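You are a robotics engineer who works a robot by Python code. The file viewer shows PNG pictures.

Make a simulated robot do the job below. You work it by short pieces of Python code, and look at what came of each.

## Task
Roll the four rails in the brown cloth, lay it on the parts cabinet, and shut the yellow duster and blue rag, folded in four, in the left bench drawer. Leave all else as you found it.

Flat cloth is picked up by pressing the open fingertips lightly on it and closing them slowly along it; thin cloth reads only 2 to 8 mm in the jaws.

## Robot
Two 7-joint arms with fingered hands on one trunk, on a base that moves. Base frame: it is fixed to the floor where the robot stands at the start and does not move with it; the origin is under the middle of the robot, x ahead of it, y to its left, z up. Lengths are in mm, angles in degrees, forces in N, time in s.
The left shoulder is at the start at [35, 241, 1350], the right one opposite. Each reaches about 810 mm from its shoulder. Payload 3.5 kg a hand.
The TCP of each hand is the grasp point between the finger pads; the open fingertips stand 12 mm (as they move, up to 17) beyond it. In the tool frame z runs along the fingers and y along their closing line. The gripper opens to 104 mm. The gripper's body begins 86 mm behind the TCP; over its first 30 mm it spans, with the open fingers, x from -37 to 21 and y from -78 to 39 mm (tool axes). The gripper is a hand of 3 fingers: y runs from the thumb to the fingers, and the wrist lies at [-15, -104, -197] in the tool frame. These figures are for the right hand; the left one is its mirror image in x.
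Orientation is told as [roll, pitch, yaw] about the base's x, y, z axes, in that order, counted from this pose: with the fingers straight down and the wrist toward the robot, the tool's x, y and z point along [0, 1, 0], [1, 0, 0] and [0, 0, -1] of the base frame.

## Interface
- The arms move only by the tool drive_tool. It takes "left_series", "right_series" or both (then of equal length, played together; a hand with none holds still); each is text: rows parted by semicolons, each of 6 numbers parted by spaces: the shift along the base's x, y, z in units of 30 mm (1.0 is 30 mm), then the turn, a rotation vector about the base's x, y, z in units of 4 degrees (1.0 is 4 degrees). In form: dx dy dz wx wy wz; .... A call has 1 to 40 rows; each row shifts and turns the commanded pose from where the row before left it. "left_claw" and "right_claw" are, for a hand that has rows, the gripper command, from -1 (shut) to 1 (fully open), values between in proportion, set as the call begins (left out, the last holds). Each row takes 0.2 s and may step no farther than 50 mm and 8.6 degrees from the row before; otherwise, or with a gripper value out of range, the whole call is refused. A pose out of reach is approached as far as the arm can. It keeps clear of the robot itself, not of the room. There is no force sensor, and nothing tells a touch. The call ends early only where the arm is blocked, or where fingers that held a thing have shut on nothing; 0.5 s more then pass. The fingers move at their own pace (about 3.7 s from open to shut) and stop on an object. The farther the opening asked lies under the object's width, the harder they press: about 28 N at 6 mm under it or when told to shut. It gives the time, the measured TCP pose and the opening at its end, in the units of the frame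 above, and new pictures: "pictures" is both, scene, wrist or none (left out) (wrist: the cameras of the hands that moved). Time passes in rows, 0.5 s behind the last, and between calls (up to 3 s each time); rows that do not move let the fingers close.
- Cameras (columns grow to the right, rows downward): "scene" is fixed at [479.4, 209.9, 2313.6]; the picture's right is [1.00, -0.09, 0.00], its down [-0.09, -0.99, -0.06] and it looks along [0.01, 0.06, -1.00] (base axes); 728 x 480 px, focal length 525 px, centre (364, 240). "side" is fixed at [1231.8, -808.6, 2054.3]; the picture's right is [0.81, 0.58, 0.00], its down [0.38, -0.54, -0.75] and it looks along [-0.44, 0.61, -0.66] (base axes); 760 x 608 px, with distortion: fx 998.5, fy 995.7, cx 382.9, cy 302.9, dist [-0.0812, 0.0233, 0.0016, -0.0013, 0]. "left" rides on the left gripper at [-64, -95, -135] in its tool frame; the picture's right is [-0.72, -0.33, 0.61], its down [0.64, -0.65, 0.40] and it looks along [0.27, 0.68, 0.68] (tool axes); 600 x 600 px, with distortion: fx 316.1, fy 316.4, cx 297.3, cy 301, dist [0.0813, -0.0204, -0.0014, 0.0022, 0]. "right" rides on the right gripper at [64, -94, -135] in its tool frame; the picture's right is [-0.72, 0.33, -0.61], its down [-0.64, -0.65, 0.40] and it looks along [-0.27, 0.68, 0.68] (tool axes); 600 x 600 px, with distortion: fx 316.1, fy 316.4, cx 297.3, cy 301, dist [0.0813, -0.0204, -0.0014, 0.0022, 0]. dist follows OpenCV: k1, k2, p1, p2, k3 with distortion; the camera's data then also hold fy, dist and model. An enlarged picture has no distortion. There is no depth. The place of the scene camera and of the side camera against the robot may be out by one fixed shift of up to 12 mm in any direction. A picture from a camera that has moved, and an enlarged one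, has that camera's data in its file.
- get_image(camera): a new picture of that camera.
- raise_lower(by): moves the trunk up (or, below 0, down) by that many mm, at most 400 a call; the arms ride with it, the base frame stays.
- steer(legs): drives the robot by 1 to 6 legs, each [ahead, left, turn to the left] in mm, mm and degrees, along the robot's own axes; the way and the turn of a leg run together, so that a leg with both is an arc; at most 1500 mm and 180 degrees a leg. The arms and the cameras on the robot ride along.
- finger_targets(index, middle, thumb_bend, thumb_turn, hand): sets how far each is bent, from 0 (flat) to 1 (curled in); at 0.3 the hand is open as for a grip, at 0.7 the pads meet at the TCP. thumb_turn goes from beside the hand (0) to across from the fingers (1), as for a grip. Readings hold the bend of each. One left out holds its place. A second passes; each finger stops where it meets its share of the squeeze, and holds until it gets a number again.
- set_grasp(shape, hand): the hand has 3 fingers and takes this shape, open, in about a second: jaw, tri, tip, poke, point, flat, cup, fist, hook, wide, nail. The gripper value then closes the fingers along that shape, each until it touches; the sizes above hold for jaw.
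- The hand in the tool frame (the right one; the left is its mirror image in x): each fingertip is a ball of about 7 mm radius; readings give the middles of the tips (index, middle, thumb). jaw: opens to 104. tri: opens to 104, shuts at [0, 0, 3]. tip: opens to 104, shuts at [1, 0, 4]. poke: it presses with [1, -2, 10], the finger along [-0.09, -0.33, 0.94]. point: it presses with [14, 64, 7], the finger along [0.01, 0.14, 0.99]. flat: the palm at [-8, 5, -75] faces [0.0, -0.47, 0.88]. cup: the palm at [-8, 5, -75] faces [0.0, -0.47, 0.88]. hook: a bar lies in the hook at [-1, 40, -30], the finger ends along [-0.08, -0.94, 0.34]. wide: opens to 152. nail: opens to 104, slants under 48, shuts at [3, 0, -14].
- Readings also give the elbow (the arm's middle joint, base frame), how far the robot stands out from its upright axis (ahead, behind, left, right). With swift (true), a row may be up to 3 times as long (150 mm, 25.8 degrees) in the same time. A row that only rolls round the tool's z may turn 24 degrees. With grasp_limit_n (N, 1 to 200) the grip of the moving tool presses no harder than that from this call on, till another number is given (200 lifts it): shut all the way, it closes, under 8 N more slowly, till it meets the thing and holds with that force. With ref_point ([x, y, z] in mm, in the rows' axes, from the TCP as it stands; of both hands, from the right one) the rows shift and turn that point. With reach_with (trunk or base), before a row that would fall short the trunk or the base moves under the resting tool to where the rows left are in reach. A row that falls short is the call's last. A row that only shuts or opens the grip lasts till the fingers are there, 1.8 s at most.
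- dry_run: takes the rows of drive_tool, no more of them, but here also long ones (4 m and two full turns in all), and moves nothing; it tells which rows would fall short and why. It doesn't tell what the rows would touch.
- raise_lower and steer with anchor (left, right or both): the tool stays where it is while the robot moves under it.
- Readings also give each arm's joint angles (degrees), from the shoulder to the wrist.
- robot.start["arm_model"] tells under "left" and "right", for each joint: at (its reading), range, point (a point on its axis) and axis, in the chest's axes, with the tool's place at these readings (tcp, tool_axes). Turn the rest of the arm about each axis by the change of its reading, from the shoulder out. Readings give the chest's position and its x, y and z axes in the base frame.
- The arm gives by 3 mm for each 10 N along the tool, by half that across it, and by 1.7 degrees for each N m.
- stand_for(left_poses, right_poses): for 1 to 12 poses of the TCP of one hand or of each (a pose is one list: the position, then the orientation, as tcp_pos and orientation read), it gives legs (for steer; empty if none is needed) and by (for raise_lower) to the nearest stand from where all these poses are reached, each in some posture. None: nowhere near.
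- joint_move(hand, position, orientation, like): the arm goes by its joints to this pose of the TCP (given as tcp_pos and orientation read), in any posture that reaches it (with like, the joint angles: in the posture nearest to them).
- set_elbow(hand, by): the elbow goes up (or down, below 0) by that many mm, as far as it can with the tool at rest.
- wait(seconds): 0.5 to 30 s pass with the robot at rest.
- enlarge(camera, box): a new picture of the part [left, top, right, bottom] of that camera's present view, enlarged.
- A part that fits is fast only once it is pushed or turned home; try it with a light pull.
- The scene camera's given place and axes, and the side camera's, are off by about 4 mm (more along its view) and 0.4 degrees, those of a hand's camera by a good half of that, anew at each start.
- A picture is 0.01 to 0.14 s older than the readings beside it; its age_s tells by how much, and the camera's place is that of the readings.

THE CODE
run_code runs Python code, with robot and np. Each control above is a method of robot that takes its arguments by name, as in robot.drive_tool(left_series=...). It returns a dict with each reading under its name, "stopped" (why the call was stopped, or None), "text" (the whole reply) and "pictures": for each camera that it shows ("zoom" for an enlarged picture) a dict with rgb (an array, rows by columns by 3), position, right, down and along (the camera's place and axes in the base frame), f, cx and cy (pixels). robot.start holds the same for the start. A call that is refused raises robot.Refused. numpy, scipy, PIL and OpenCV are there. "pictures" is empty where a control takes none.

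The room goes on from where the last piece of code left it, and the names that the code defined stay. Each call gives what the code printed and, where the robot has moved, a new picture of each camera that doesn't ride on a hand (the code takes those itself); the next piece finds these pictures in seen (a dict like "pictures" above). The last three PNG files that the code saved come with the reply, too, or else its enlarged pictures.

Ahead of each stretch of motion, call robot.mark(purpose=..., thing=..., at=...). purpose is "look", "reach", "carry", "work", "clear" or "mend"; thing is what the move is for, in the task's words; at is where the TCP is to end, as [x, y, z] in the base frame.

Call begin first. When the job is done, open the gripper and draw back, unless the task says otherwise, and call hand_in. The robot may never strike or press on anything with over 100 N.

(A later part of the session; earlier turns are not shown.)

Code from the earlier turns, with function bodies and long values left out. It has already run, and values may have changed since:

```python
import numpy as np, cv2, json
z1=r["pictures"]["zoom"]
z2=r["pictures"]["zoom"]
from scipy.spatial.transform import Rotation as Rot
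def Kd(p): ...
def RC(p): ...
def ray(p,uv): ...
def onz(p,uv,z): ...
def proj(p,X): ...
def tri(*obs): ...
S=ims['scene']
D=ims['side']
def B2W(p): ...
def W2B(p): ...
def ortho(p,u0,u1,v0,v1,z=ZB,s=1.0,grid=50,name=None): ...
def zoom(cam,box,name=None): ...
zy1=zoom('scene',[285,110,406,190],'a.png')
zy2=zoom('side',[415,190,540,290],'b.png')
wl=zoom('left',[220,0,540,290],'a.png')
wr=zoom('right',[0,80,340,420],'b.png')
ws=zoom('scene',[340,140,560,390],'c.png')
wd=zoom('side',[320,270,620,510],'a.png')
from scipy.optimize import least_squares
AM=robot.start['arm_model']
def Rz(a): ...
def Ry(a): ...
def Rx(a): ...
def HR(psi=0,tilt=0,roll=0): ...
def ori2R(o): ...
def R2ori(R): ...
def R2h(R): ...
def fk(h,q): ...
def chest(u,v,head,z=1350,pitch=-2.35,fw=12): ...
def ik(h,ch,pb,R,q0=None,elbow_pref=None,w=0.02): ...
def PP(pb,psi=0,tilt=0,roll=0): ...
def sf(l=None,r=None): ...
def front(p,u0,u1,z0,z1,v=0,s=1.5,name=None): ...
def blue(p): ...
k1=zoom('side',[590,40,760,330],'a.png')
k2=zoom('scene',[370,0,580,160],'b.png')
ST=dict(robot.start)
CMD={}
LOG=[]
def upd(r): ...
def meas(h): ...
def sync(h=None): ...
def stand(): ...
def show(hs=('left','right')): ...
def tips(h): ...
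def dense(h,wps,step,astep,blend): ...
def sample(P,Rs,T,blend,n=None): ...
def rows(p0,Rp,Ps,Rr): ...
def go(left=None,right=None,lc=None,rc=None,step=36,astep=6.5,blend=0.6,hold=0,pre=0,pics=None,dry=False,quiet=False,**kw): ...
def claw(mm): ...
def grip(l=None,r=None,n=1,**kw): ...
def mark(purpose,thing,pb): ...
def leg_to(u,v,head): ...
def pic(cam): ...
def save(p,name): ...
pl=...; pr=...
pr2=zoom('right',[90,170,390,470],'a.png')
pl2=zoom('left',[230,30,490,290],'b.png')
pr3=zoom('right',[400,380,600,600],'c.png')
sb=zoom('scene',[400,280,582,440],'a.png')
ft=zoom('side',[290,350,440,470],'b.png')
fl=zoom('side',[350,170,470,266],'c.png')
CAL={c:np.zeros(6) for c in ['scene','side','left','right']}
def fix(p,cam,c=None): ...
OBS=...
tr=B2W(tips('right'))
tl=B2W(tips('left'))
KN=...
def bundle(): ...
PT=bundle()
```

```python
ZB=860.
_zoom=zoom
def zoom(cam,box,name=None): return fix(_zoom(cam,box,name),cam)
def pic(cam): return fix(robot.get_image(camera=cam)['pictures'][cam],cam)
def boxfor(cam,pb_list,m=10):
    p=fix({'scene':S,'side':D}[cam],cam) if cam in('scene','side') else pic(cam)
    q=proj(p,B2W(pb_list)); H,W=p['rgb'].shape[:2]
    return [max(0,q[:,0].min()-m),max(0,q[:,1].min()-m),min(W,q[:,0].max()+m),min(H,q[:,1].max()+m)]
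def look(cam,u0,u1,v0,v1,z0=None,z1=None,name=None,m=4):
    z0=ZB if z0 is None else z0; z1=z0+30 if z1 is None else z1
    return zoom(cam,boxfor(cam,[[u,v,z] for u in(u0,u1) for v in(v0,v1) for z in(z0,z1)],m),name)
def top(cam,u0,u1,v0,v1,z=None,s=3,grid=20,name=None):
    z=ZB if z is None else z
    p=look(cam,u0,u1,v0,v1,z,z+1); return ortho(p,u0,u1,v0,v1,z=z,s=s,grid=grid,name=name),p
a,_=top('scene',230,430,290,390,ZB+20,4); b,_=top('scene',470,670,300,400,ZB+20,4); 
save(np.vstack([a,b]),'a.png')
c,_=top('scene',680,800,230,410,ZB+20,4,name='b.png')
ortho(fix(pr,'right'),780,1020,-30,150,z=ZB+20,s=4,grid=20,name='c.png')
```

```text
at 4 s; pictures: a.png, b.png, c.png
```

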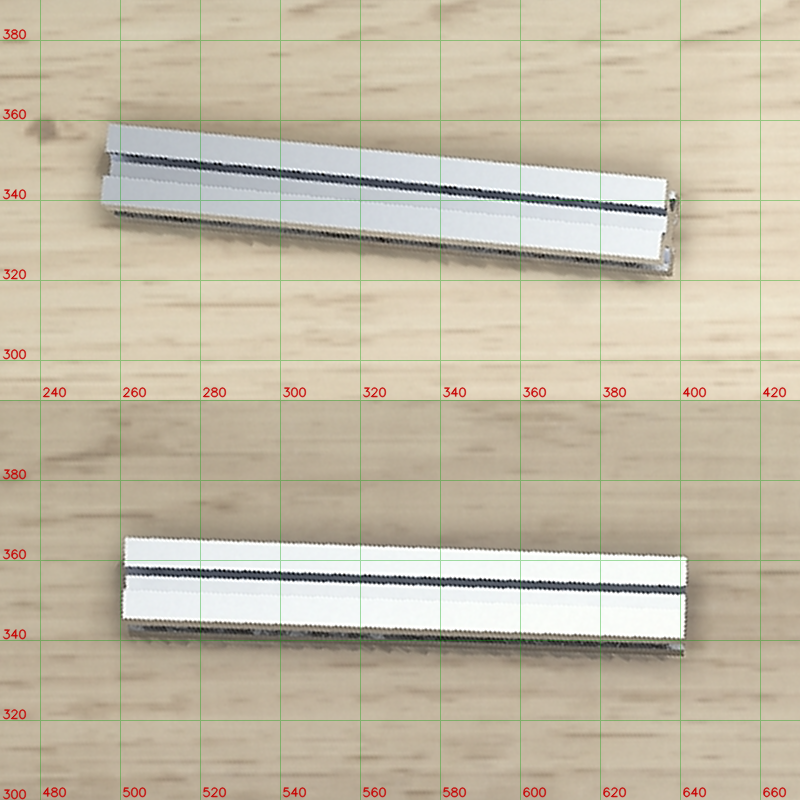

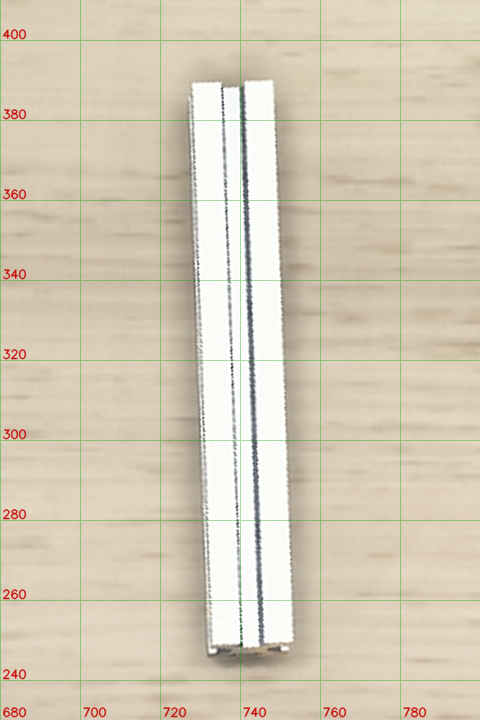

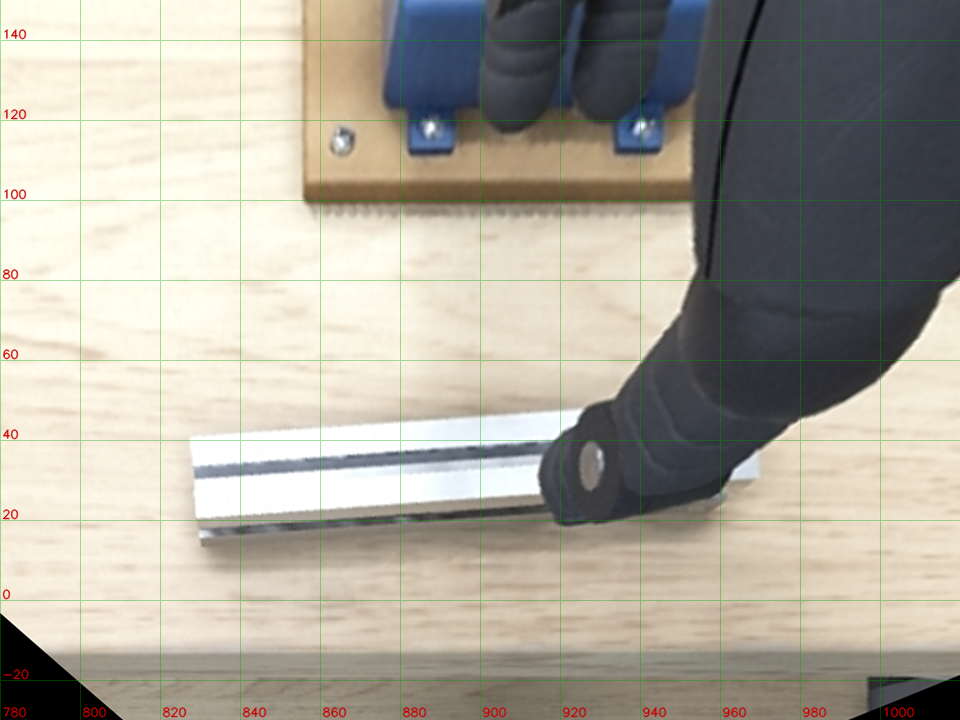

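```python
mark('reach','rail at the bench front',[898.5,35.5,ZB+15])
go(right=[([898.5,35.2,ZB+50],(4.1,0,0)),([898.5,35.2,ZB+15.5],None,20)])
grip(r=0)
print(ST['right_fingertips'],tips('right'))
look('side',860,940,-20,90,ZB,ZB+70,'a.png')
p=zoom('right',[150,230,390,470],'b.png')
```

```text
right tcp [898.8  36.  874.5] ang [ 4.1  0.2 -0.1] open 55.4 elbow [1024.8 -327.8 1073. ] q [ 68.2  12.9 -68.4  70.   42.9 -58.7  26.6] err [ 0.3  0.8 -1. ]
stand [ 632.2 -511.7  -23.9] chest [ 649.5 -474.3 1211.3] t 5.7 stopped None
right tcp [898.8  35.9 874.7] ang [ 4.1  0.2 -0.1] open 11.8 elbow [1024.8 -327.8 1073. ] q [ 68.2  12.9 -68.4  70.1  42.8 -58.8  26.7] err [ 0.3  0.7 -0.8]
stand [ 632.2 -511.7  -23.9] chest [ 649.5 -474.3 1211.3] t 8.4 stopped None
[[10.0, 11.1, 3.0], [-9.6, 12.2, 3.8], [0.4, -17.1, 2.9]] [[888.   46.3 871.7]
 [907.5  48.8 871. ]
 [899.6  18.9 871.7]]
at 8 s; pictures: scene, side, a.png, b.png
```

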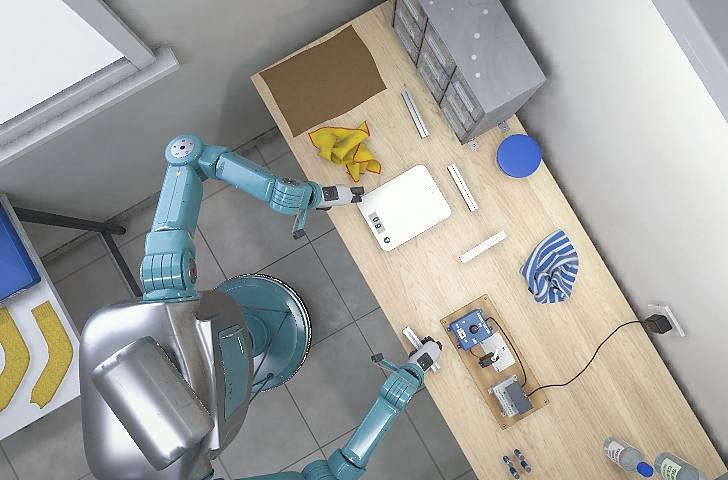

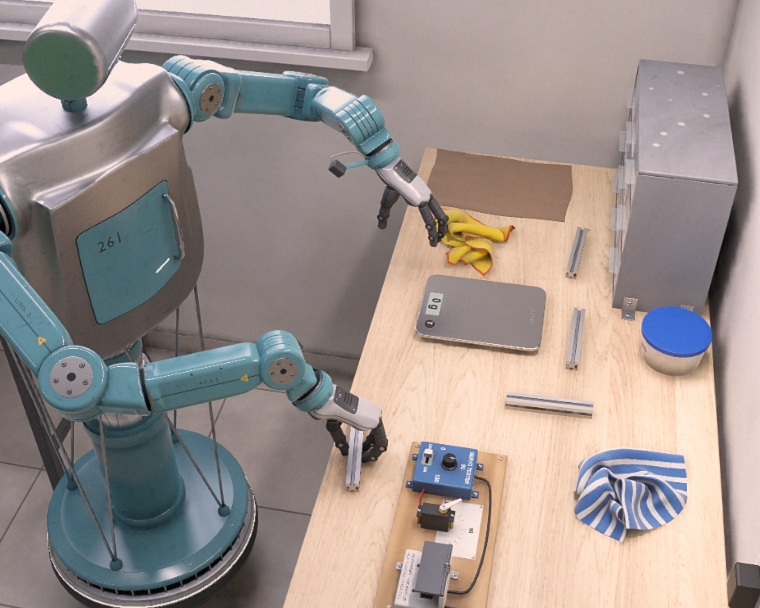

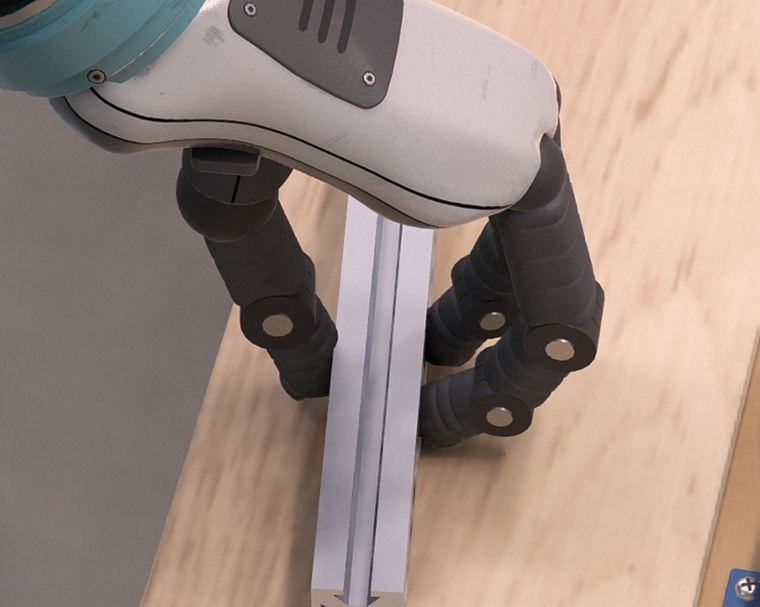

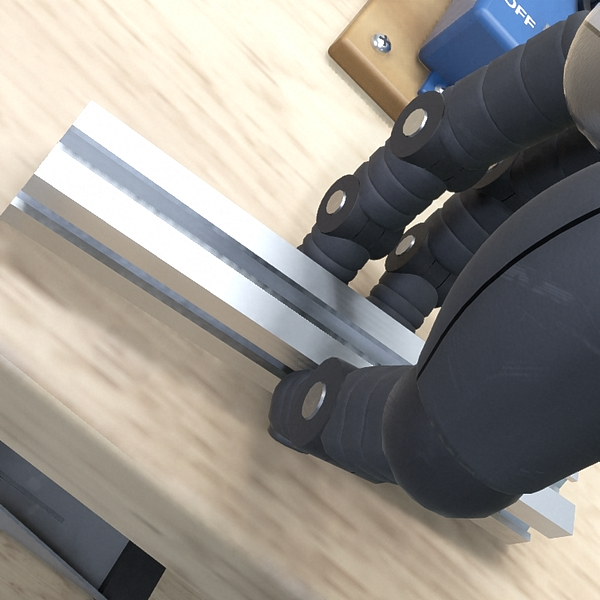

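```python
mark('carry','rail, to pair with the leftmost rail',[320.7,288,ZB+15.5])
x,y,hd=ST['robot x, y, heading']
pre=W2B([x+510,y+135,970])
go(right=[([895,35,ZB+65],None,25),(pre,(-24-8.6,0,0))])
leg=leg_to(510,-240,3)[0]; print(leg)
r=robot.steer(legs=[leg]); upd(r); sync(); show()
```

```text
right tcp [718.7   9.1 968.8] ang [-32.9   0.1  -0.2] open 11.2 elbow [ 893.5 -258.8 1147. ] q [ 83.6 -15.1 -82.1  68.4  36.4 -94.9  86.8] err [ 0.1  0.4 -1.2]
stand [ 632.2 -511.7  -23.9] chest [ 649.5 -474.3 1211.1] t 10.9 stopped None
[247.2402459373109, 171.15045666104677, 26.95]
left tcp [ 98.2 159.3 964.6] ang [12.7 -0.1  0.3] open 89.6 elbow [  -2.3 -187.6 1075. ] q [  3.7  63.1   8.5 129.8  46.8 -82.3  40. ] err [0. 0. 0.]
right tcp [347.3 262.6 969.2] ang [-5.1  0.1 -0.1] open 10.9 elbow [ 627.2  106.8 1147. ] q [ 83.6 -15.1 -82.   68.5  36.4 -94.9  86.7] err [0. 0. 0.]
stand [ 511.8 -242.1    3.4] chest [ 510.7 -197.4 1211.1] t 13.4 stopped None
at 13 s; pictures: scene, side
```

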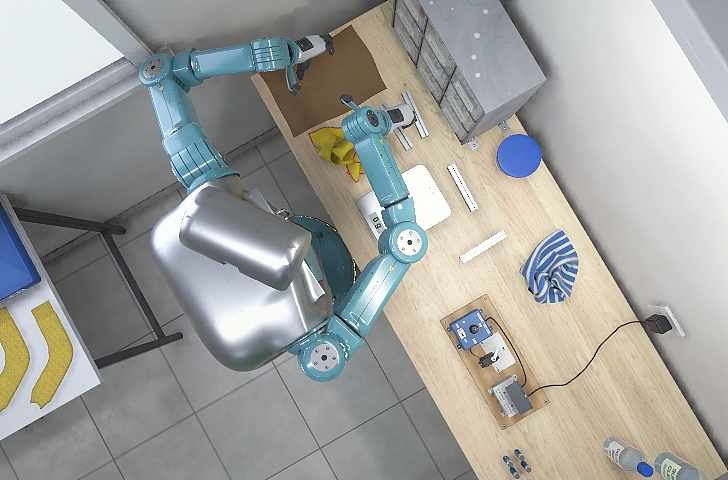

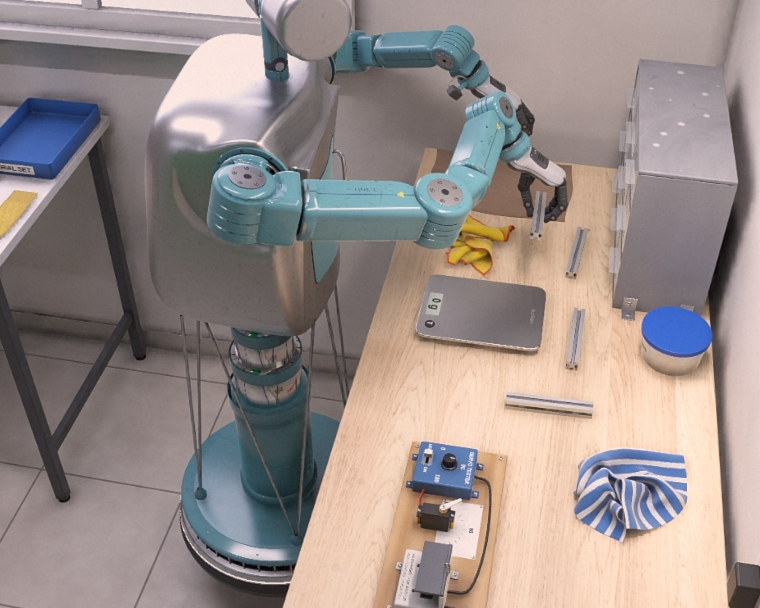

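```python
pr=pic('right'); pl=pic('left')
save(np.hstack([pl['rgb'],pr['rgb']]),'a.png')
a=ortho(pr,180,480,240,420,z=ZB+20,s=3,grid=20); b=ortho(pl,180,480,240,420,z=ZB+20,s=3,grid=20)
save(np.vstack([a,b]),'b.png')
zoom('side',[300,0,520,176],'c.png')
```

```text
at 13 s; pictures: a.png, b.png, c.png
```

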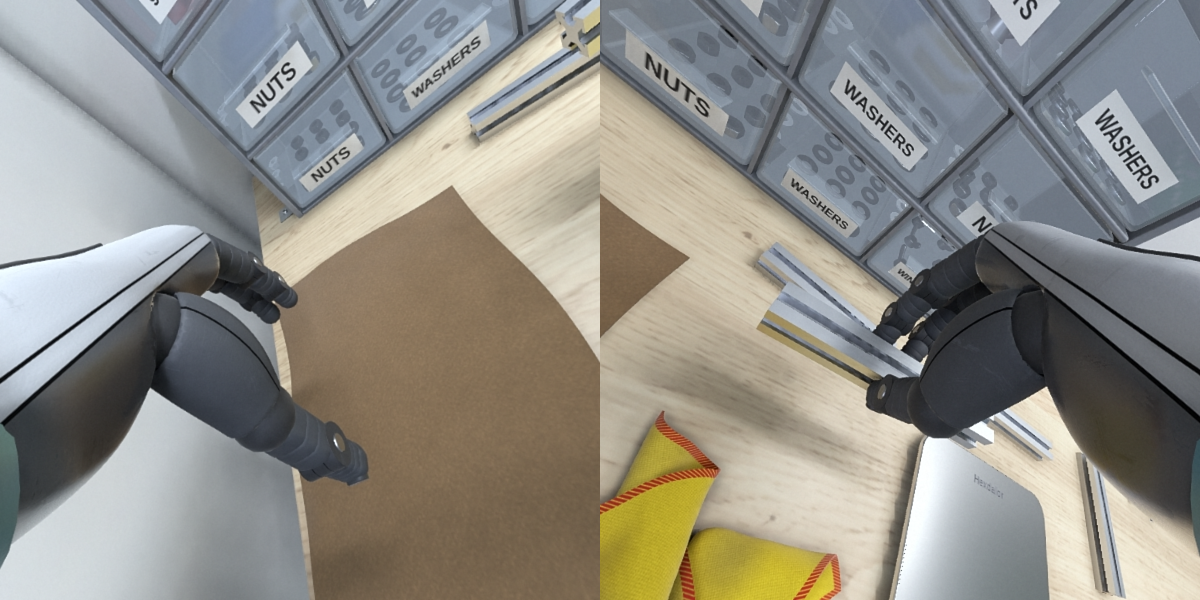

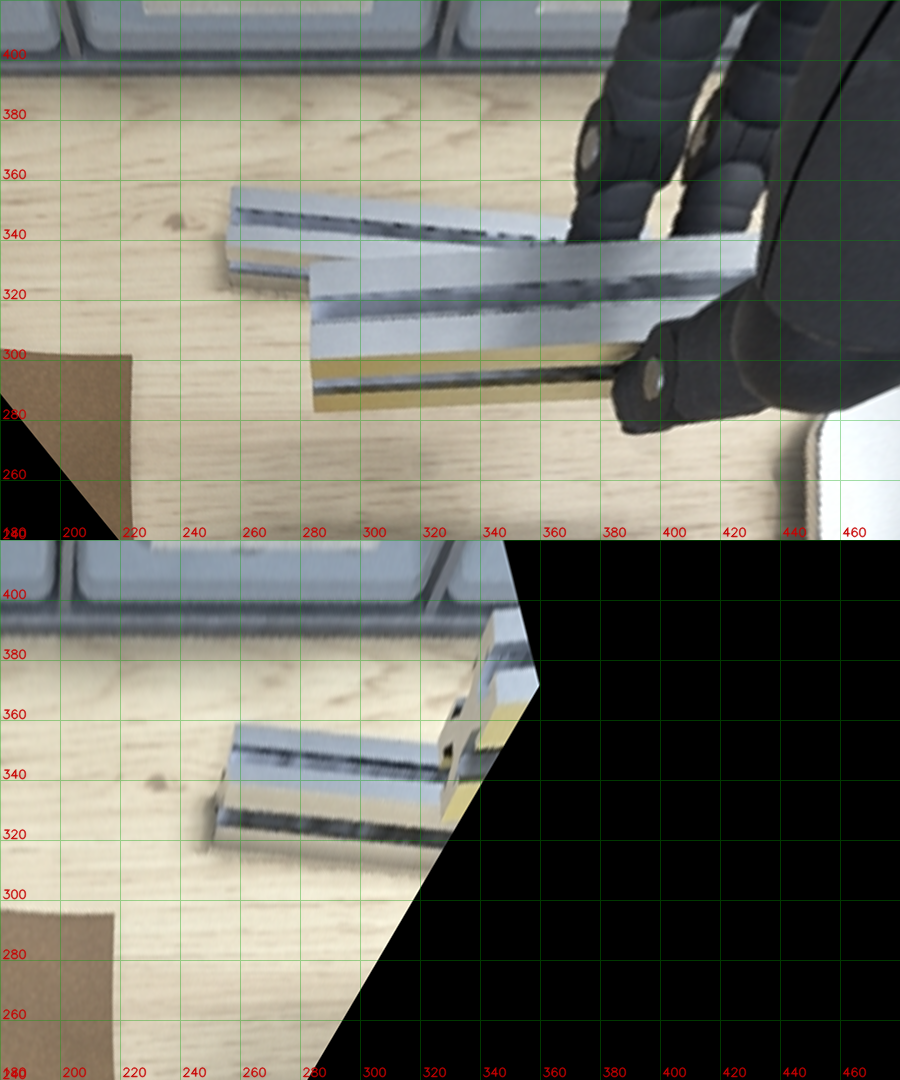

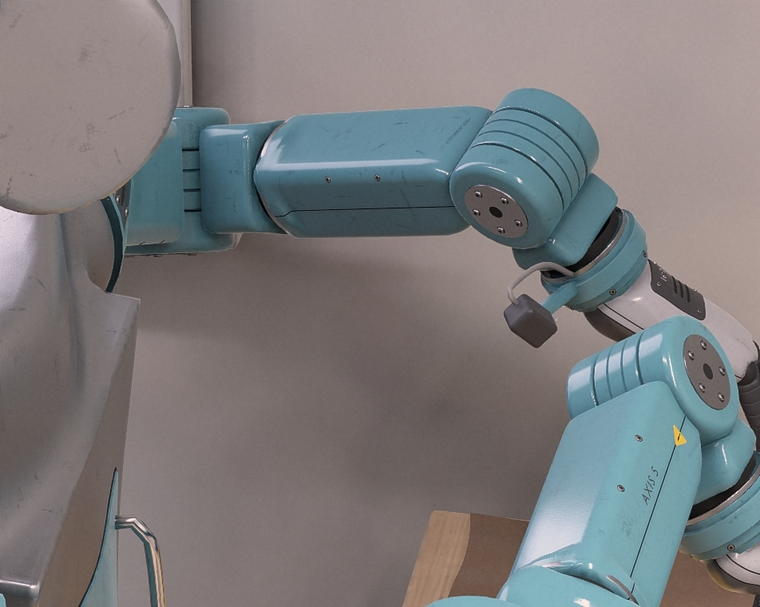

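```python
h1=look('scene',260,440,220,310,950,985,'a.png')
h2=look('side',260,440,220,310,950,985,'b.png')
h3=zoom('right',[130,230,430,530],'c.png')
print(ST['right_fingertips'],tips('right'))
```

```text
[[8.2, 11.6, 2.9], [-12.2, 12.3, 4.5], [-4.0, -16.8, 2.7]] [[340.2 274.9 966.3]
 [360.6 273.8 964.7]
 [349.8 245.5 966.5]]
at 13 s; pictures: a.png, b.png, c.png
```

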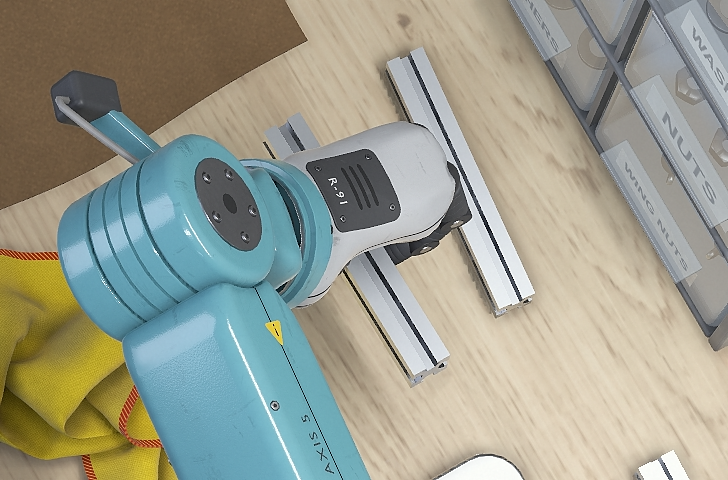

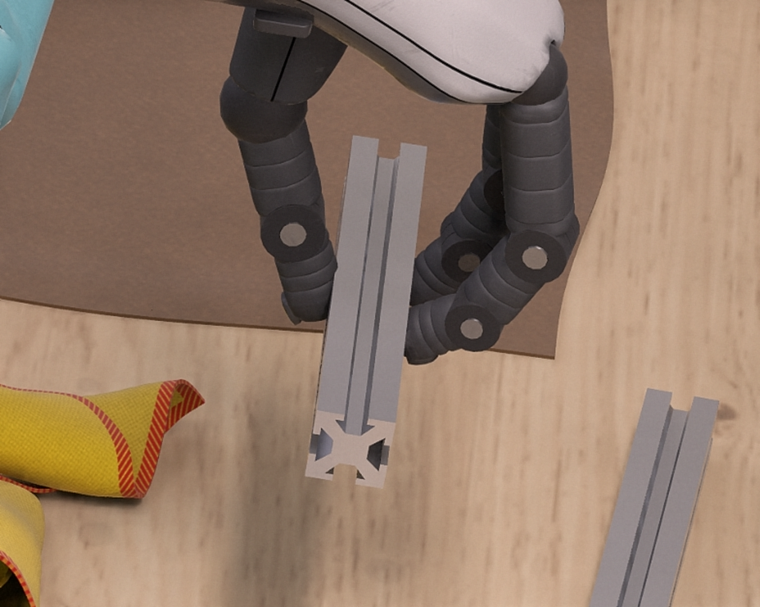

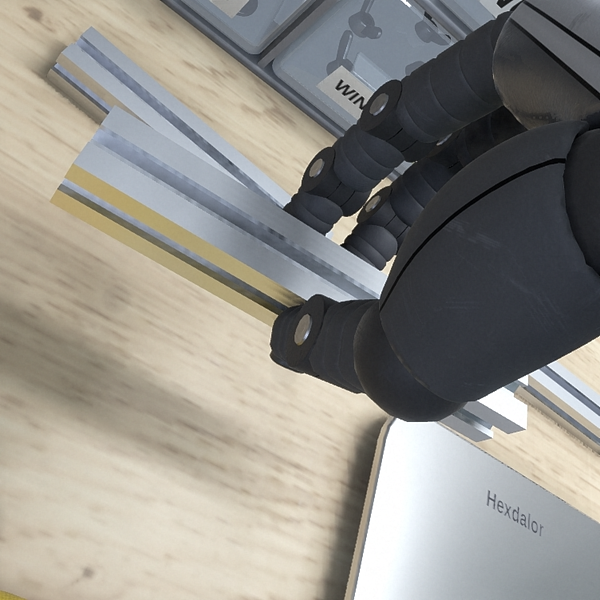

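```python
cs=[]
for o in [[(h1,(266,130)),(h2,(353,135)),(h3,(80,153))],[(h1,(299,112)),(h2,(427,146)),(h3,(111,107))],[(h1,(416,375)),(h2,(317,411)),(h3,(508,432))][:2],[(h1,(450,356)),(h2,(395,423))]]:
    X,e=tri(*o); cs.append(W2B(X)); print(W2B(X),e)
cs=np.array(cs); d=(cs[2]+cs[3]-cs[0]-cs[1])/2; print(cs.mean(0),np.degrees(np.arctan2(d[1],d[0])),np.degrees(np.arcsin(d[2]/np.linalg.norm(d))))
```

```text
[279.8 251.4 969.9] [0.2, 1.1, 1.0]
[279.1 270.  967.3] [0.1, 0.6, 0.6]
[420.  252.3 980.3] [0.5, 0.5]
[419.8 271.6 979.1] [0.1, 0.1]
[349.6 261.3 974.2] 0.49362219087247394 4.50364253009501
at 13 s; pictures: none, as the robot has not moved
```

```python
r=go(right=[([318.2,285.5,ZB+45],(-11.2,0,4)),([318.2,285.5,ZB+16.5],None,14)])
grip(r=27)
print(tips('right'))
look('side',240,410,240,370,ZB,ZB+50,'a.png')
```

```text
right tcp [319.9 285.  896.2] ang [-10.9  -0.3   3.7] open 11.8 elbow [ 587.6   79.7 1126. ] q [ 78.8 -23.5 -88.7  47.4  34.9 -80.5  91.9] err [ 1.7 -0.5 19.7]
stand [ 511.7 -241.9    3.4] chest [ 510.4 -196.8 1210.9] t 14.6 stopped None
right tcp [319.3 284.8 896.3] ang [-10.9  -0.2   3.8] open 27.5 elbow [ 587.6   79.7 1126. ] q [ 78.8 -23.5 -88.8  47.5  34.8 -80.5  92. ] err [ 1.1 -0.7 19.8]
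stand [ 511.7 -241.9    3.4] chest [ 510.3 -196.8 1210.9] t 15.9 stopped None
[[316.9 306.1 892.8]
 [333.9 303.8 891.8]
 [314.7 263.  893.4]]
at 16 s; pictures: scene, side, a.png
```

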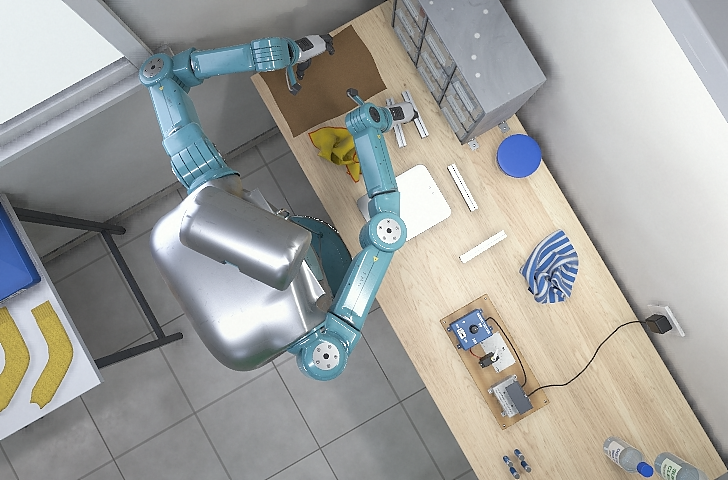

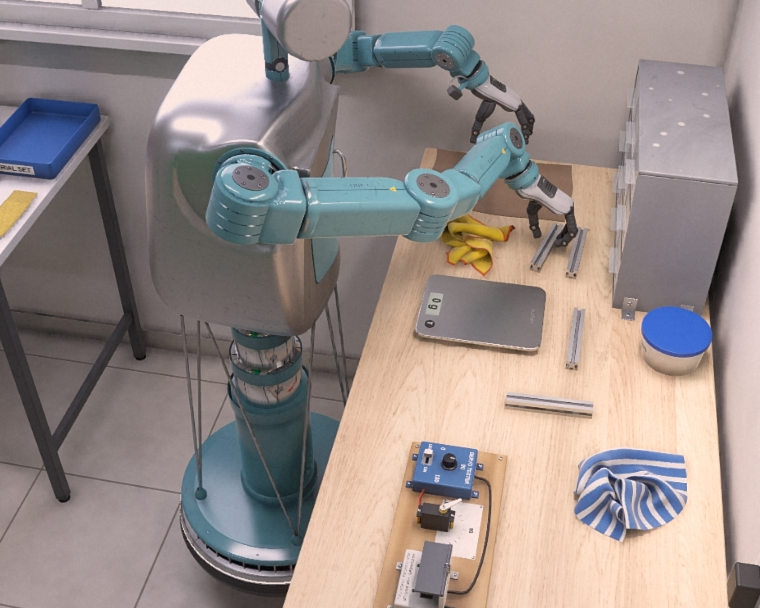

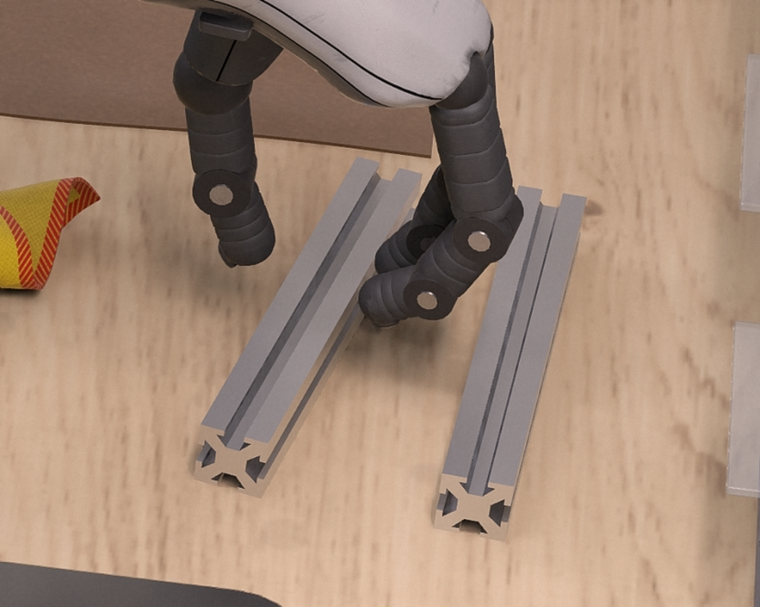

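```python
print(LOG[-2]['text'][:900]); print('---'); print(LOG[-1]['text'][:400])
a,p=top('scene',230,430,230,390,ZB+20,4); b,_=top('side',230,430,230,390,ZB+20,4)
save(np.hstack([a,b]),'a.png')
```

```text
time: 14.6
left_tcp_pos: [395.9, 763.4, 964.6]
left_orientation: [0.3, 0.1, 36.9]
left_opening: 89.6
left_shape: jaw
left_bend: [0.36, 0.35, 0.35, 0.98]
left_fingertips: [[-5.3, 51.9, 4.5], [11.0, 52.7, 3.7], [0.5, -53.1, 3.4]]
left_joint angles: [3.7, 63.1, 8.5, 129.8, 46.8, -82.3, 40.0]
left_elbow: [38.0, 713.0, 1074.0]
right_tcp_pos: [601.2, 612.4, 896.2]
right_orientation: [3.7, 0.3, 13.4]
right_opening: 11.8
right_shape: jaw
right_bend: [0.67, 0.67, 0.62, 1.0]
right_fingertips: [[7.2, 12.3, 3.2], [-13.6, 11.7, 3.5], [-1.8, -17.4, 3.6]]
right_joint angles: [78.8, -23.5, -88.7, 47.4, 34.9, -80.5, 91.9]
right_elbow: [524.0, 284.0, 1126.0]
right hand out of reach, approached as far as the arm can: row 4 (row 4: joint 2 at its end (1 is at the shoulder); short by 5.0 mm and 0.0 degrees)
right joints allow a turn about the tool's z of: [0.0, -100.0]
trunk travel left (down, up): [-305.0, 
---
time: 15.9
left_tcp_pos: [395.8, 763.4, 964.3]
left_orientation: [0.3, 0.1, 36.9]
left_opening: 89.6
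left_shape: jaw
left_bend: [0.36, 0.35, 0.35, 0.98]
left_fingertips: [[-5.3, 51.9, 4.5], [11.0, 52.7, 3.7], [0.5, -53.1, 3.4]]
left_joint angles: [3.7, 63.1, 8.5, 129.8, 46.8, -82.3, 40.0]
left_elbow: [38.0, 713.0, 1074.0]
right_tcp_pos: [600.8, 612.8, 896.3]
right_orientation: [3.8, 0.2, 13.4]
rig
at 16 s; pictures: a.png
```

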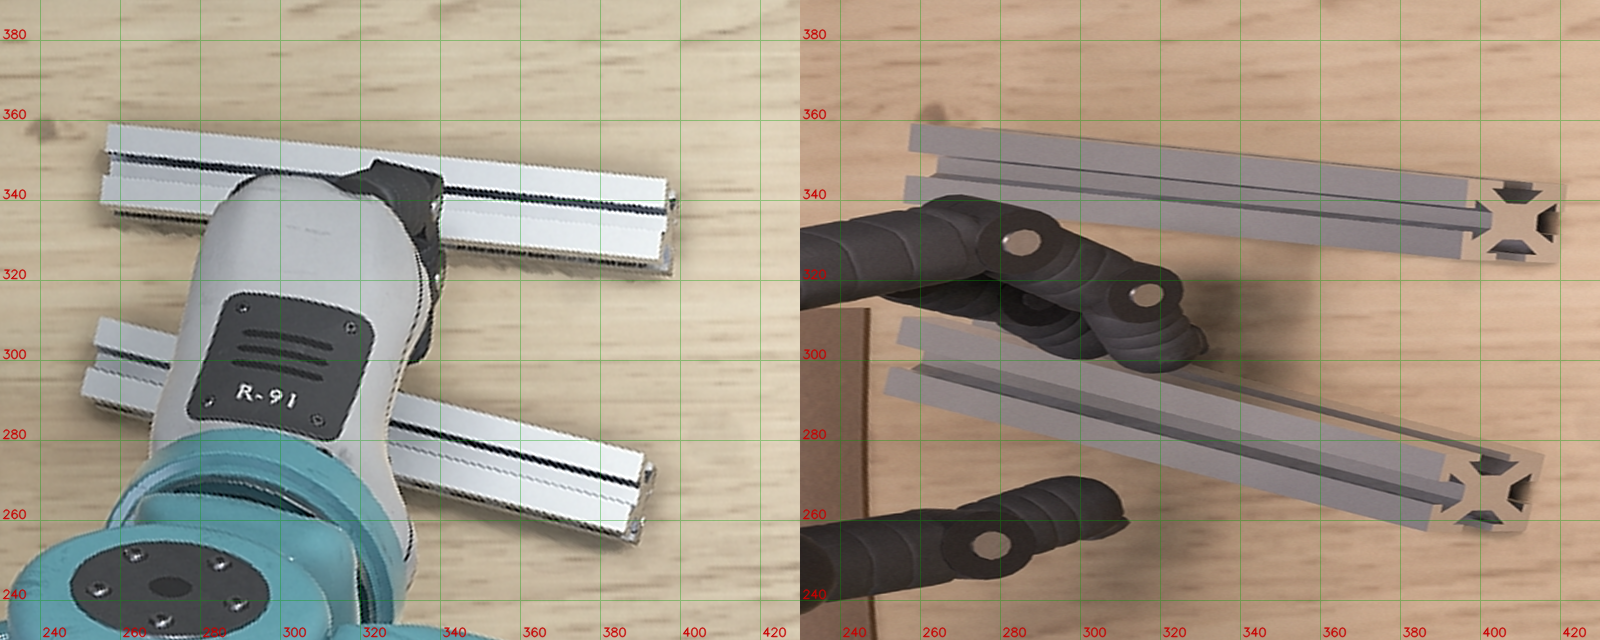

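```python
def jac(h,q):
    m=AM[h]; R=np.eye(3); t=np.zeros(3); ps=[];ax=[]
    for i in range(7):
        p=np.array(m['point'][i]); a=np.array(m['axis'][i]); a=a/np.linalg.norm(a)
        ps.append(R@p+t); ax.append(R@a)
        Ri=Rot.from_rotvec(a*np.radians(q[i]-m['at'][i])).as_matrix()
        t=R@(p-Ri@p)+t; R=R@Ri
    tp=R@np.array(m['tcp'])+t; ps=np.array(ps);ax=np.array(ax)
    return tp,R@np.array(m['tool_axes']).T,np.vstack([np.cross(ax,tp-ps).T,ax.T*300]),ps
def chest_now(st=None):
    st=st or ST; return np.array(st['chest position']),np.array(st['chest axes']).T
def track(h,q,ch,Ps,Rr,w=np.ones(7)):
    q=np.array(q,float); rg=np.array(AM[h]['range']); out=[]
    for pb,R in zip(Ps,Rr):
        tp=ch[1].T@(B2W(pb)-ch[0]); tR=ch[1].T@R
        for it in range(8):
            p,Rc_,J,ps=jac(h,q); e=np.r_[tp-p,Rot.from_matrix(tR@Rc_.T).as_rotvec()*300]
            n=np.linalg.norm(e)
            if n<0.3: break
            if n>20: e*=20/n
            ww=w.copy()
            for k in range(2):
                Jw=J*ww; dq=np.degrees(ww*(Jw.T@np.linalg.solve(Jw@Jw.T+25*np.eye(6),e)))
                bad=((q+dq<rg[:,0])|(q+dq>rg[:,1])); 
                if not bad.any(): break
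                ww=ww*(~bad)
            q=np.clip(q+dq,rg[:,0],rg[:,1])
        p,Rc_,J,ps=jac(h,q); out.append((q.copy(),W2B(ch[0]+ps@ch[1].T),np.linalg.norm(tp-p)))
    return out
def between(h,a,b):
    P=np.array([W2B(a[h+'_tcp_pos']),W2B(b[h+'_tcp_pos'])]); Rs=[ori2R(a[h+'_orientation']),ori2R(b[h+'_orientation'])]
    Ps,Rr=sample(P,Rs,np.array([0,20.]),0)
    o=track(h,a[h+'_joint angles'],chest_now(a),Ps,Rr)[-1]
    print(h,'pred',o[0],o[1][3],'\n   true',np.array(b[h+'_joint angles']),W2B(b[h+'_elbow']))
for h,i,j in [('left',0,1),('right',0,1),('right',1,2),('right',3,4),('right',5,6)]: between(h,LOG[i],LOG[j])
```

```text
left pred [  3.9  63.8   8.1 129.6  47.3 -82.   40.1] [ 198.8 -226.2 1077.2] 
   true [  4.   63.3   8.2 129.6  47.1 -82.3  39.7] [ 199.4 -226.9 1076. ]
right pred [ 69.4  10.5 -57.5  72.6  41.5 -69.8  21.7] [1017.7 -318.2 1082.1] 
   true [ 74.4  13.1 -66.7  72.6  47.5 -65.5  26.4] [1031.  -316.4 1104. ]
right pred [ 68.5  13.  -69.1  70.   43.3 -58.4  27. ] [1025.3 -327.5 1074.6] 
   true [ 68.2  12.9 -68.4  70.   42.9 -58.7  26.6] [1024.8 -327.8 1073. ]
right pred [  73.8  -17.5  -69.7   68.5   20.5 -100.    77.6] [ 877.8 -269.5 1107.5] 
   true [ 83.6 -15.1 -82.1  68.4  36.4 -94.9  86.8] [ 893.5 -258.8 1147. ]
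right pred [ 76.4 -22.6 -84.5  48.3  30.1 -82.4  90.5] [ 592.7   79.1 1116.8] 
   true [ 78.8 -23.5 -88.7  47.4  34.9 -80.5  91.9] [ 587.6   79.7 1126. ]
at 16 s; pictures: none, as the robot has not moved
```

```python
def predict(h,Ps,Rr,verbose=True):
    o=track(h,ST[h+'_joint angles'],chest_now(),Ps,Rr); E=np.array([x[1][3] for x in o]); Q=np.array([x[0] for x in o])
    i=E[:,0].argmin()
    if verbose: print(h,'pred elbow end',E[-1],'leftmost',E[i],'lowest z %.0f'%E[:,2].min(),'q end',Q[-1],'err %.1f'%max(x[2] for x in o))
    return o
class Short(Exception): pass
def go(left=None,right=None,lc=None,rc=None,step=36,astep=6.5,blend=0.6,hold=0,pre=0,pics=None,dry=False,quiet=False,force=False,tol=4,**kw):
    W={h:w for h,w in (('left',left),('right',right)) if w is not None}
    Dn={h:dense(h,w,step,astep,blend) for h,w in W.items()}
    n=max(len(sample(*Dn[h],blend)[0]) for h in W)
    Z=['0 0 0 0 0 0']
    SM={h:sample(*Dn[h],blend,n) for h in W}
    RS={h:Z*pre+rows(*CMD[h],*SM[h])+Z*hold for h in W}
    N=n+hold+pre
    RD=RS if N<=40 else {h:rows(*CMD[h],*sample(*Dn[h],blend,40)) for h in W}
    r=robot.dry_run(**{h+'_series':'; '.join(RD[h]) for h in W}); ok='every row is in reach' in r['text']
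    if dry or not ok:
        print(N,'rows:',[l for l in r['text'].split('\n') if 'fingertips' not in l])
        for h in W: predict(h,*SM[h])
        if dry: return ok
        if not force: raise Short('dry run')
    nc=int(np.ceil(N/40)); sz=int(np.ceil(N/nc))
    for i in range(0,N,sz):
        a={h+'_series':'; '.join(RS[h][i:i+sz]) for h in W}
        if i==0:
            if lc is not None: a['left_claw']=float(lc)
            if rc is not None: a['right_claw']=float(rc)
        if pics and i+sz>=N: a['pictures']=pics
        r=robot.drive_tool(**a,**kw); upd(r)
        odd=[l for l in r['text'].split('\n') if ('out of reach' in l or 'short by' in l or 'blocked' in l)]
        if r['stopped'] or odd:
            print('STOPPED',r['stopped'],odd)
            for h in W: sync(h)
            show(); raise Short('stopped')
    for h in W: CMD[h]=(Dn[h][0][-1],Dn[h][1][-1])
    if not quiet: show(list(W))
    for h in W:
        if np.linalg.norm(meas(h)[0]-CMD[h][0])>tol: show(); raise Short('off target')
    return r
sync()
for h in CMD: CMD[h]=(CMD[h][0]+[0,0,0.8],CMD[h][1])
rw=[([325,283,930],(-5,0,0)),([560,265,945],(45,0,0)),([741.5,287.5,935],(92,0,0)),([741.5,287.5,905],None,20)]
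lw=[([110,170,965],(10,0,0),5),([290,295,945],(-7,0,0),22),([323,313,925],(-7,0,0),15)]
go(left=lw,right=rw,dry=True)
```

```text
20 rows: ['every row is in reach']
left pred elbow end [ 139.7    4.  1016.4] leftmost [  -2.8 -186.  1074.8] lowest z 1016 q end [ 49.   26.2 -38.6 101.3  28.6 -84.7  30.9] err 0.1
right pred elbow end [ 953.7   51.9 1145.8] leftmost [ 591.    83.5 1130.1] lowest z 1130 q end [ 78.6  51.1 -81.   76.9 115.5 -67.6 -72.7] err 0.3
at 16 s; pictures: scene, side
```

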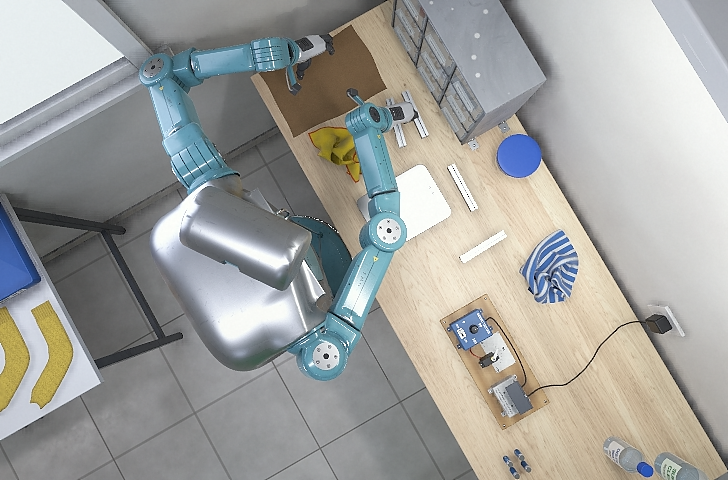

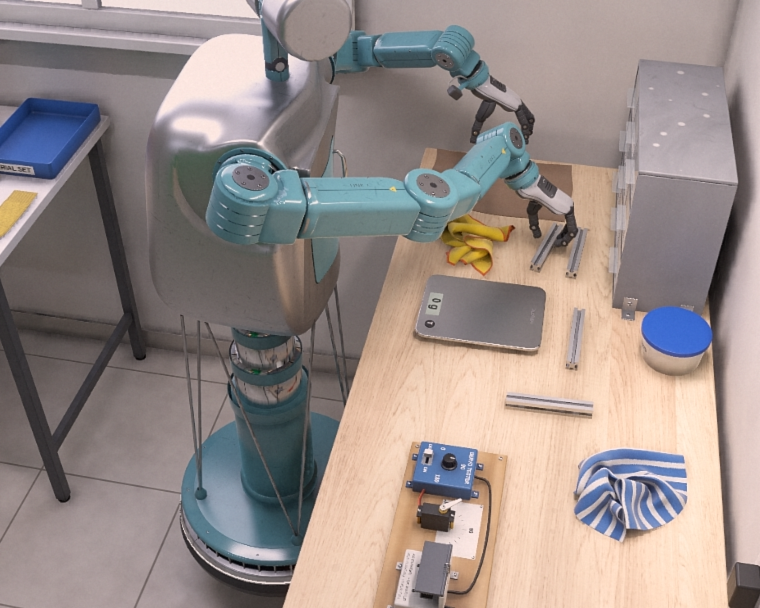

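```python
mark('reach','rails: first pair (left hand) and crosswise rail (right hand)',[323,313,ZB+15])
r=go(left=lw,right=rw,lc=claw(100),rc=claw(50))
print(tips('left'),tips('right'))
pl=pic('left'); pr=pic('right')
a=ortho(pl,230,430,230,390,z=ZB+20,s=3,grid=20); b=ortho(pr,660,820,240,400,z=ZB+20,s=3,grid=20)
save(np.hstack([a,b]),'a.png')
```

```text
left tcp [323.1 313.1 924.1] ang [-6.9 -0.1 -0.1] open 96.6 elbow [ 141.8    3.  1014. ] q [ 48.6  25.8 -38.  101.2  28.3 -84.9  30.3] err [ 0.1  0.1 -0.9]
right tcp [741.1 287.4 904.1] ang [91.7 -0.   0.3] open 49.3 elbow [ 953.5   52.  1146. ] q [ 79.   51.1 -81.8  76.7 115.9 -67.4 -72.5] err [-0.4 -0.1 -0.9]
stand [ 511.7 -241.9    3.4] chest [ 510.2 -196.8 1210.8] t 20.3 stopped None
[[335.7 366.4 918.7]
 [319.7 370.8 919.8]
 [316.4 256.4 922.4]] [[709.2 280.  900.5]
 [708.8 297.  899.9]
 [773.9 288.8 900.4]]
at 20 s; pictures: scene, side, a.png
```

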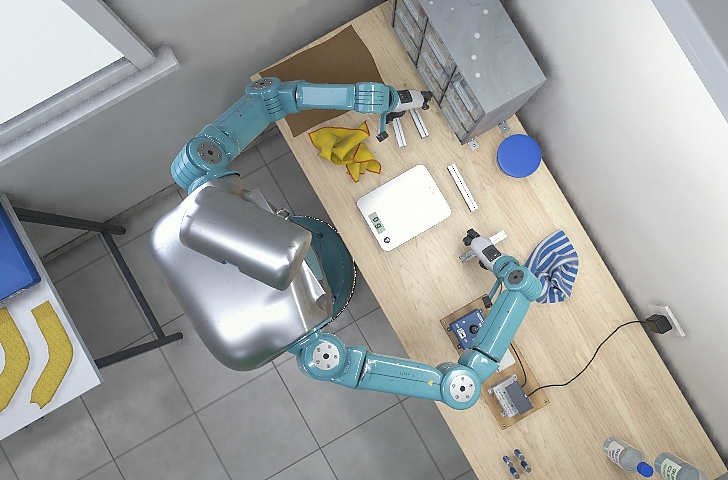

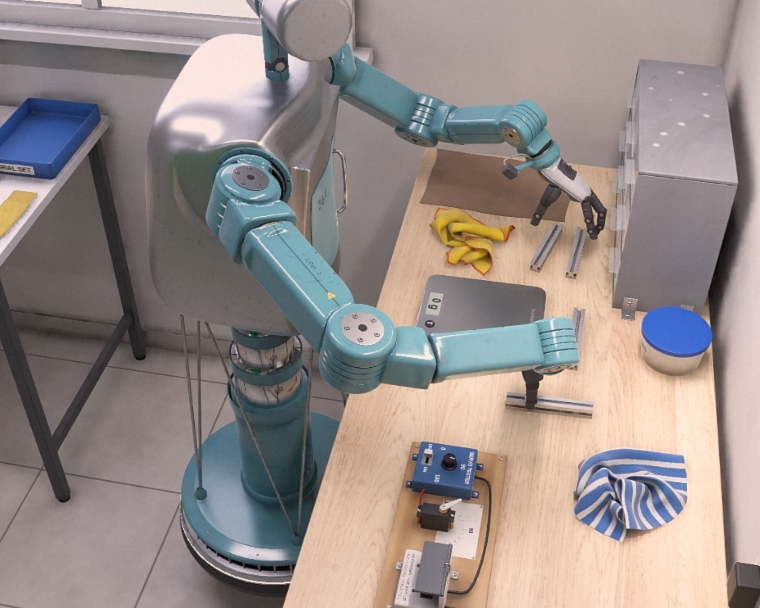

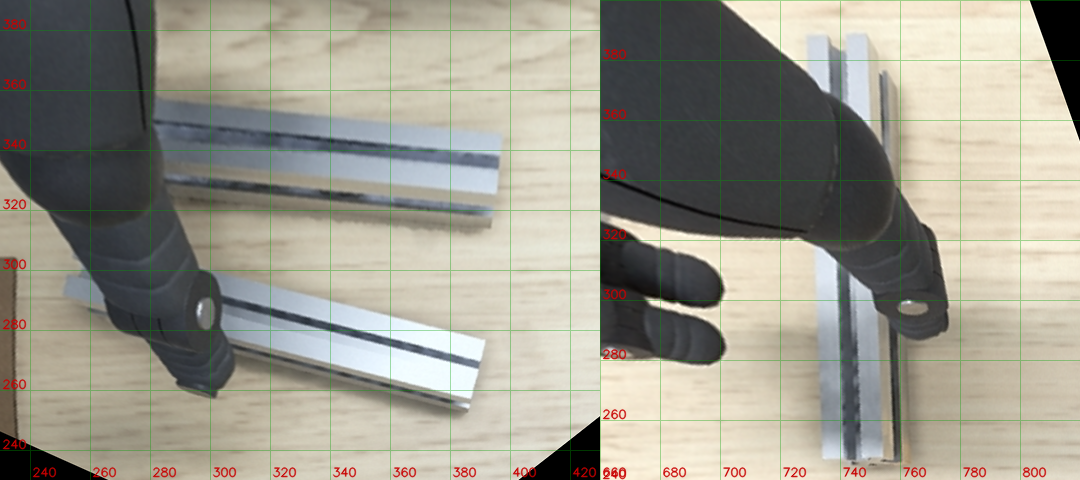

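```python
go(left=[([323.5,313,ZB+16],None,18)],right=[([741.7,287.5,ZB+16],None,18)])
grip(l=0,r=0,n=3,grasp_limit_n=16)
print(tips('left'),tips('right'))
look('side',240,410,250,380,ZB,ZB+50,'a.png')
save(np.hstack([zoom('left',[180,200,480,500])['rgb'],zoom('right',[120,200,420,500])['rgb']]),'b.png')
```

```text
left tcp [323.5 312.8 875.2] ang [-7.  -0.  -0.1] open 96.6 elbow [144.6 -12.5 998. ] q [ 44.   25.5 -39.4  97.6  25.  -77.6  30. ] err [ 0.  -0.2 -0.8]
right tcp [741.6 287.7 875.1] ang [91.6 -0.   0.3] open 49.3 elbow [ 947.6   53.5 1133. ] q [ 75.7  49.6 -81.5  73.9 115.4 -65.4 -75.4] err [-0.1  0.2 -0.9]
stand [ 511.7 -241.9    3.4] chest [ 510.2 -196.8 1210.8] t 21.7 stopped None
left tcp [323.6 312.9 875.8] ang [-6.9  0.1 -0.1] open 45.8 elbow [144.6 -12.5 998. ] q [ 44.   25.5 -39.4  97.7  24.9 -77.6  30. ] err [ 0.1 -0.1 -0.2]
right tcp [741.7 287.5 875.1] ang [91.6 -0.   0.3] open 13.8 elbow [ 947.6   53.5 1133. ] q [ 75.7  49.6 -81.6  74.  115.4 -65.4 -75.3] err [ 0.   0.  -0.9]
stand [ 511.7 -241.9    3.4] chest [ 510.3 -196.8 1210.8] t 27.5 stopped None
[[333.4 349.5 869.8]
 [315.1 338.3 870.4]
 [321.5 288.5 873.6]] [[729.  281.2 871. ]
 [728.3 298.6 870.3]
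 [758.6 287.8 871.7]]
at 29 s; pictures: scene, side, a.png, b.png
```

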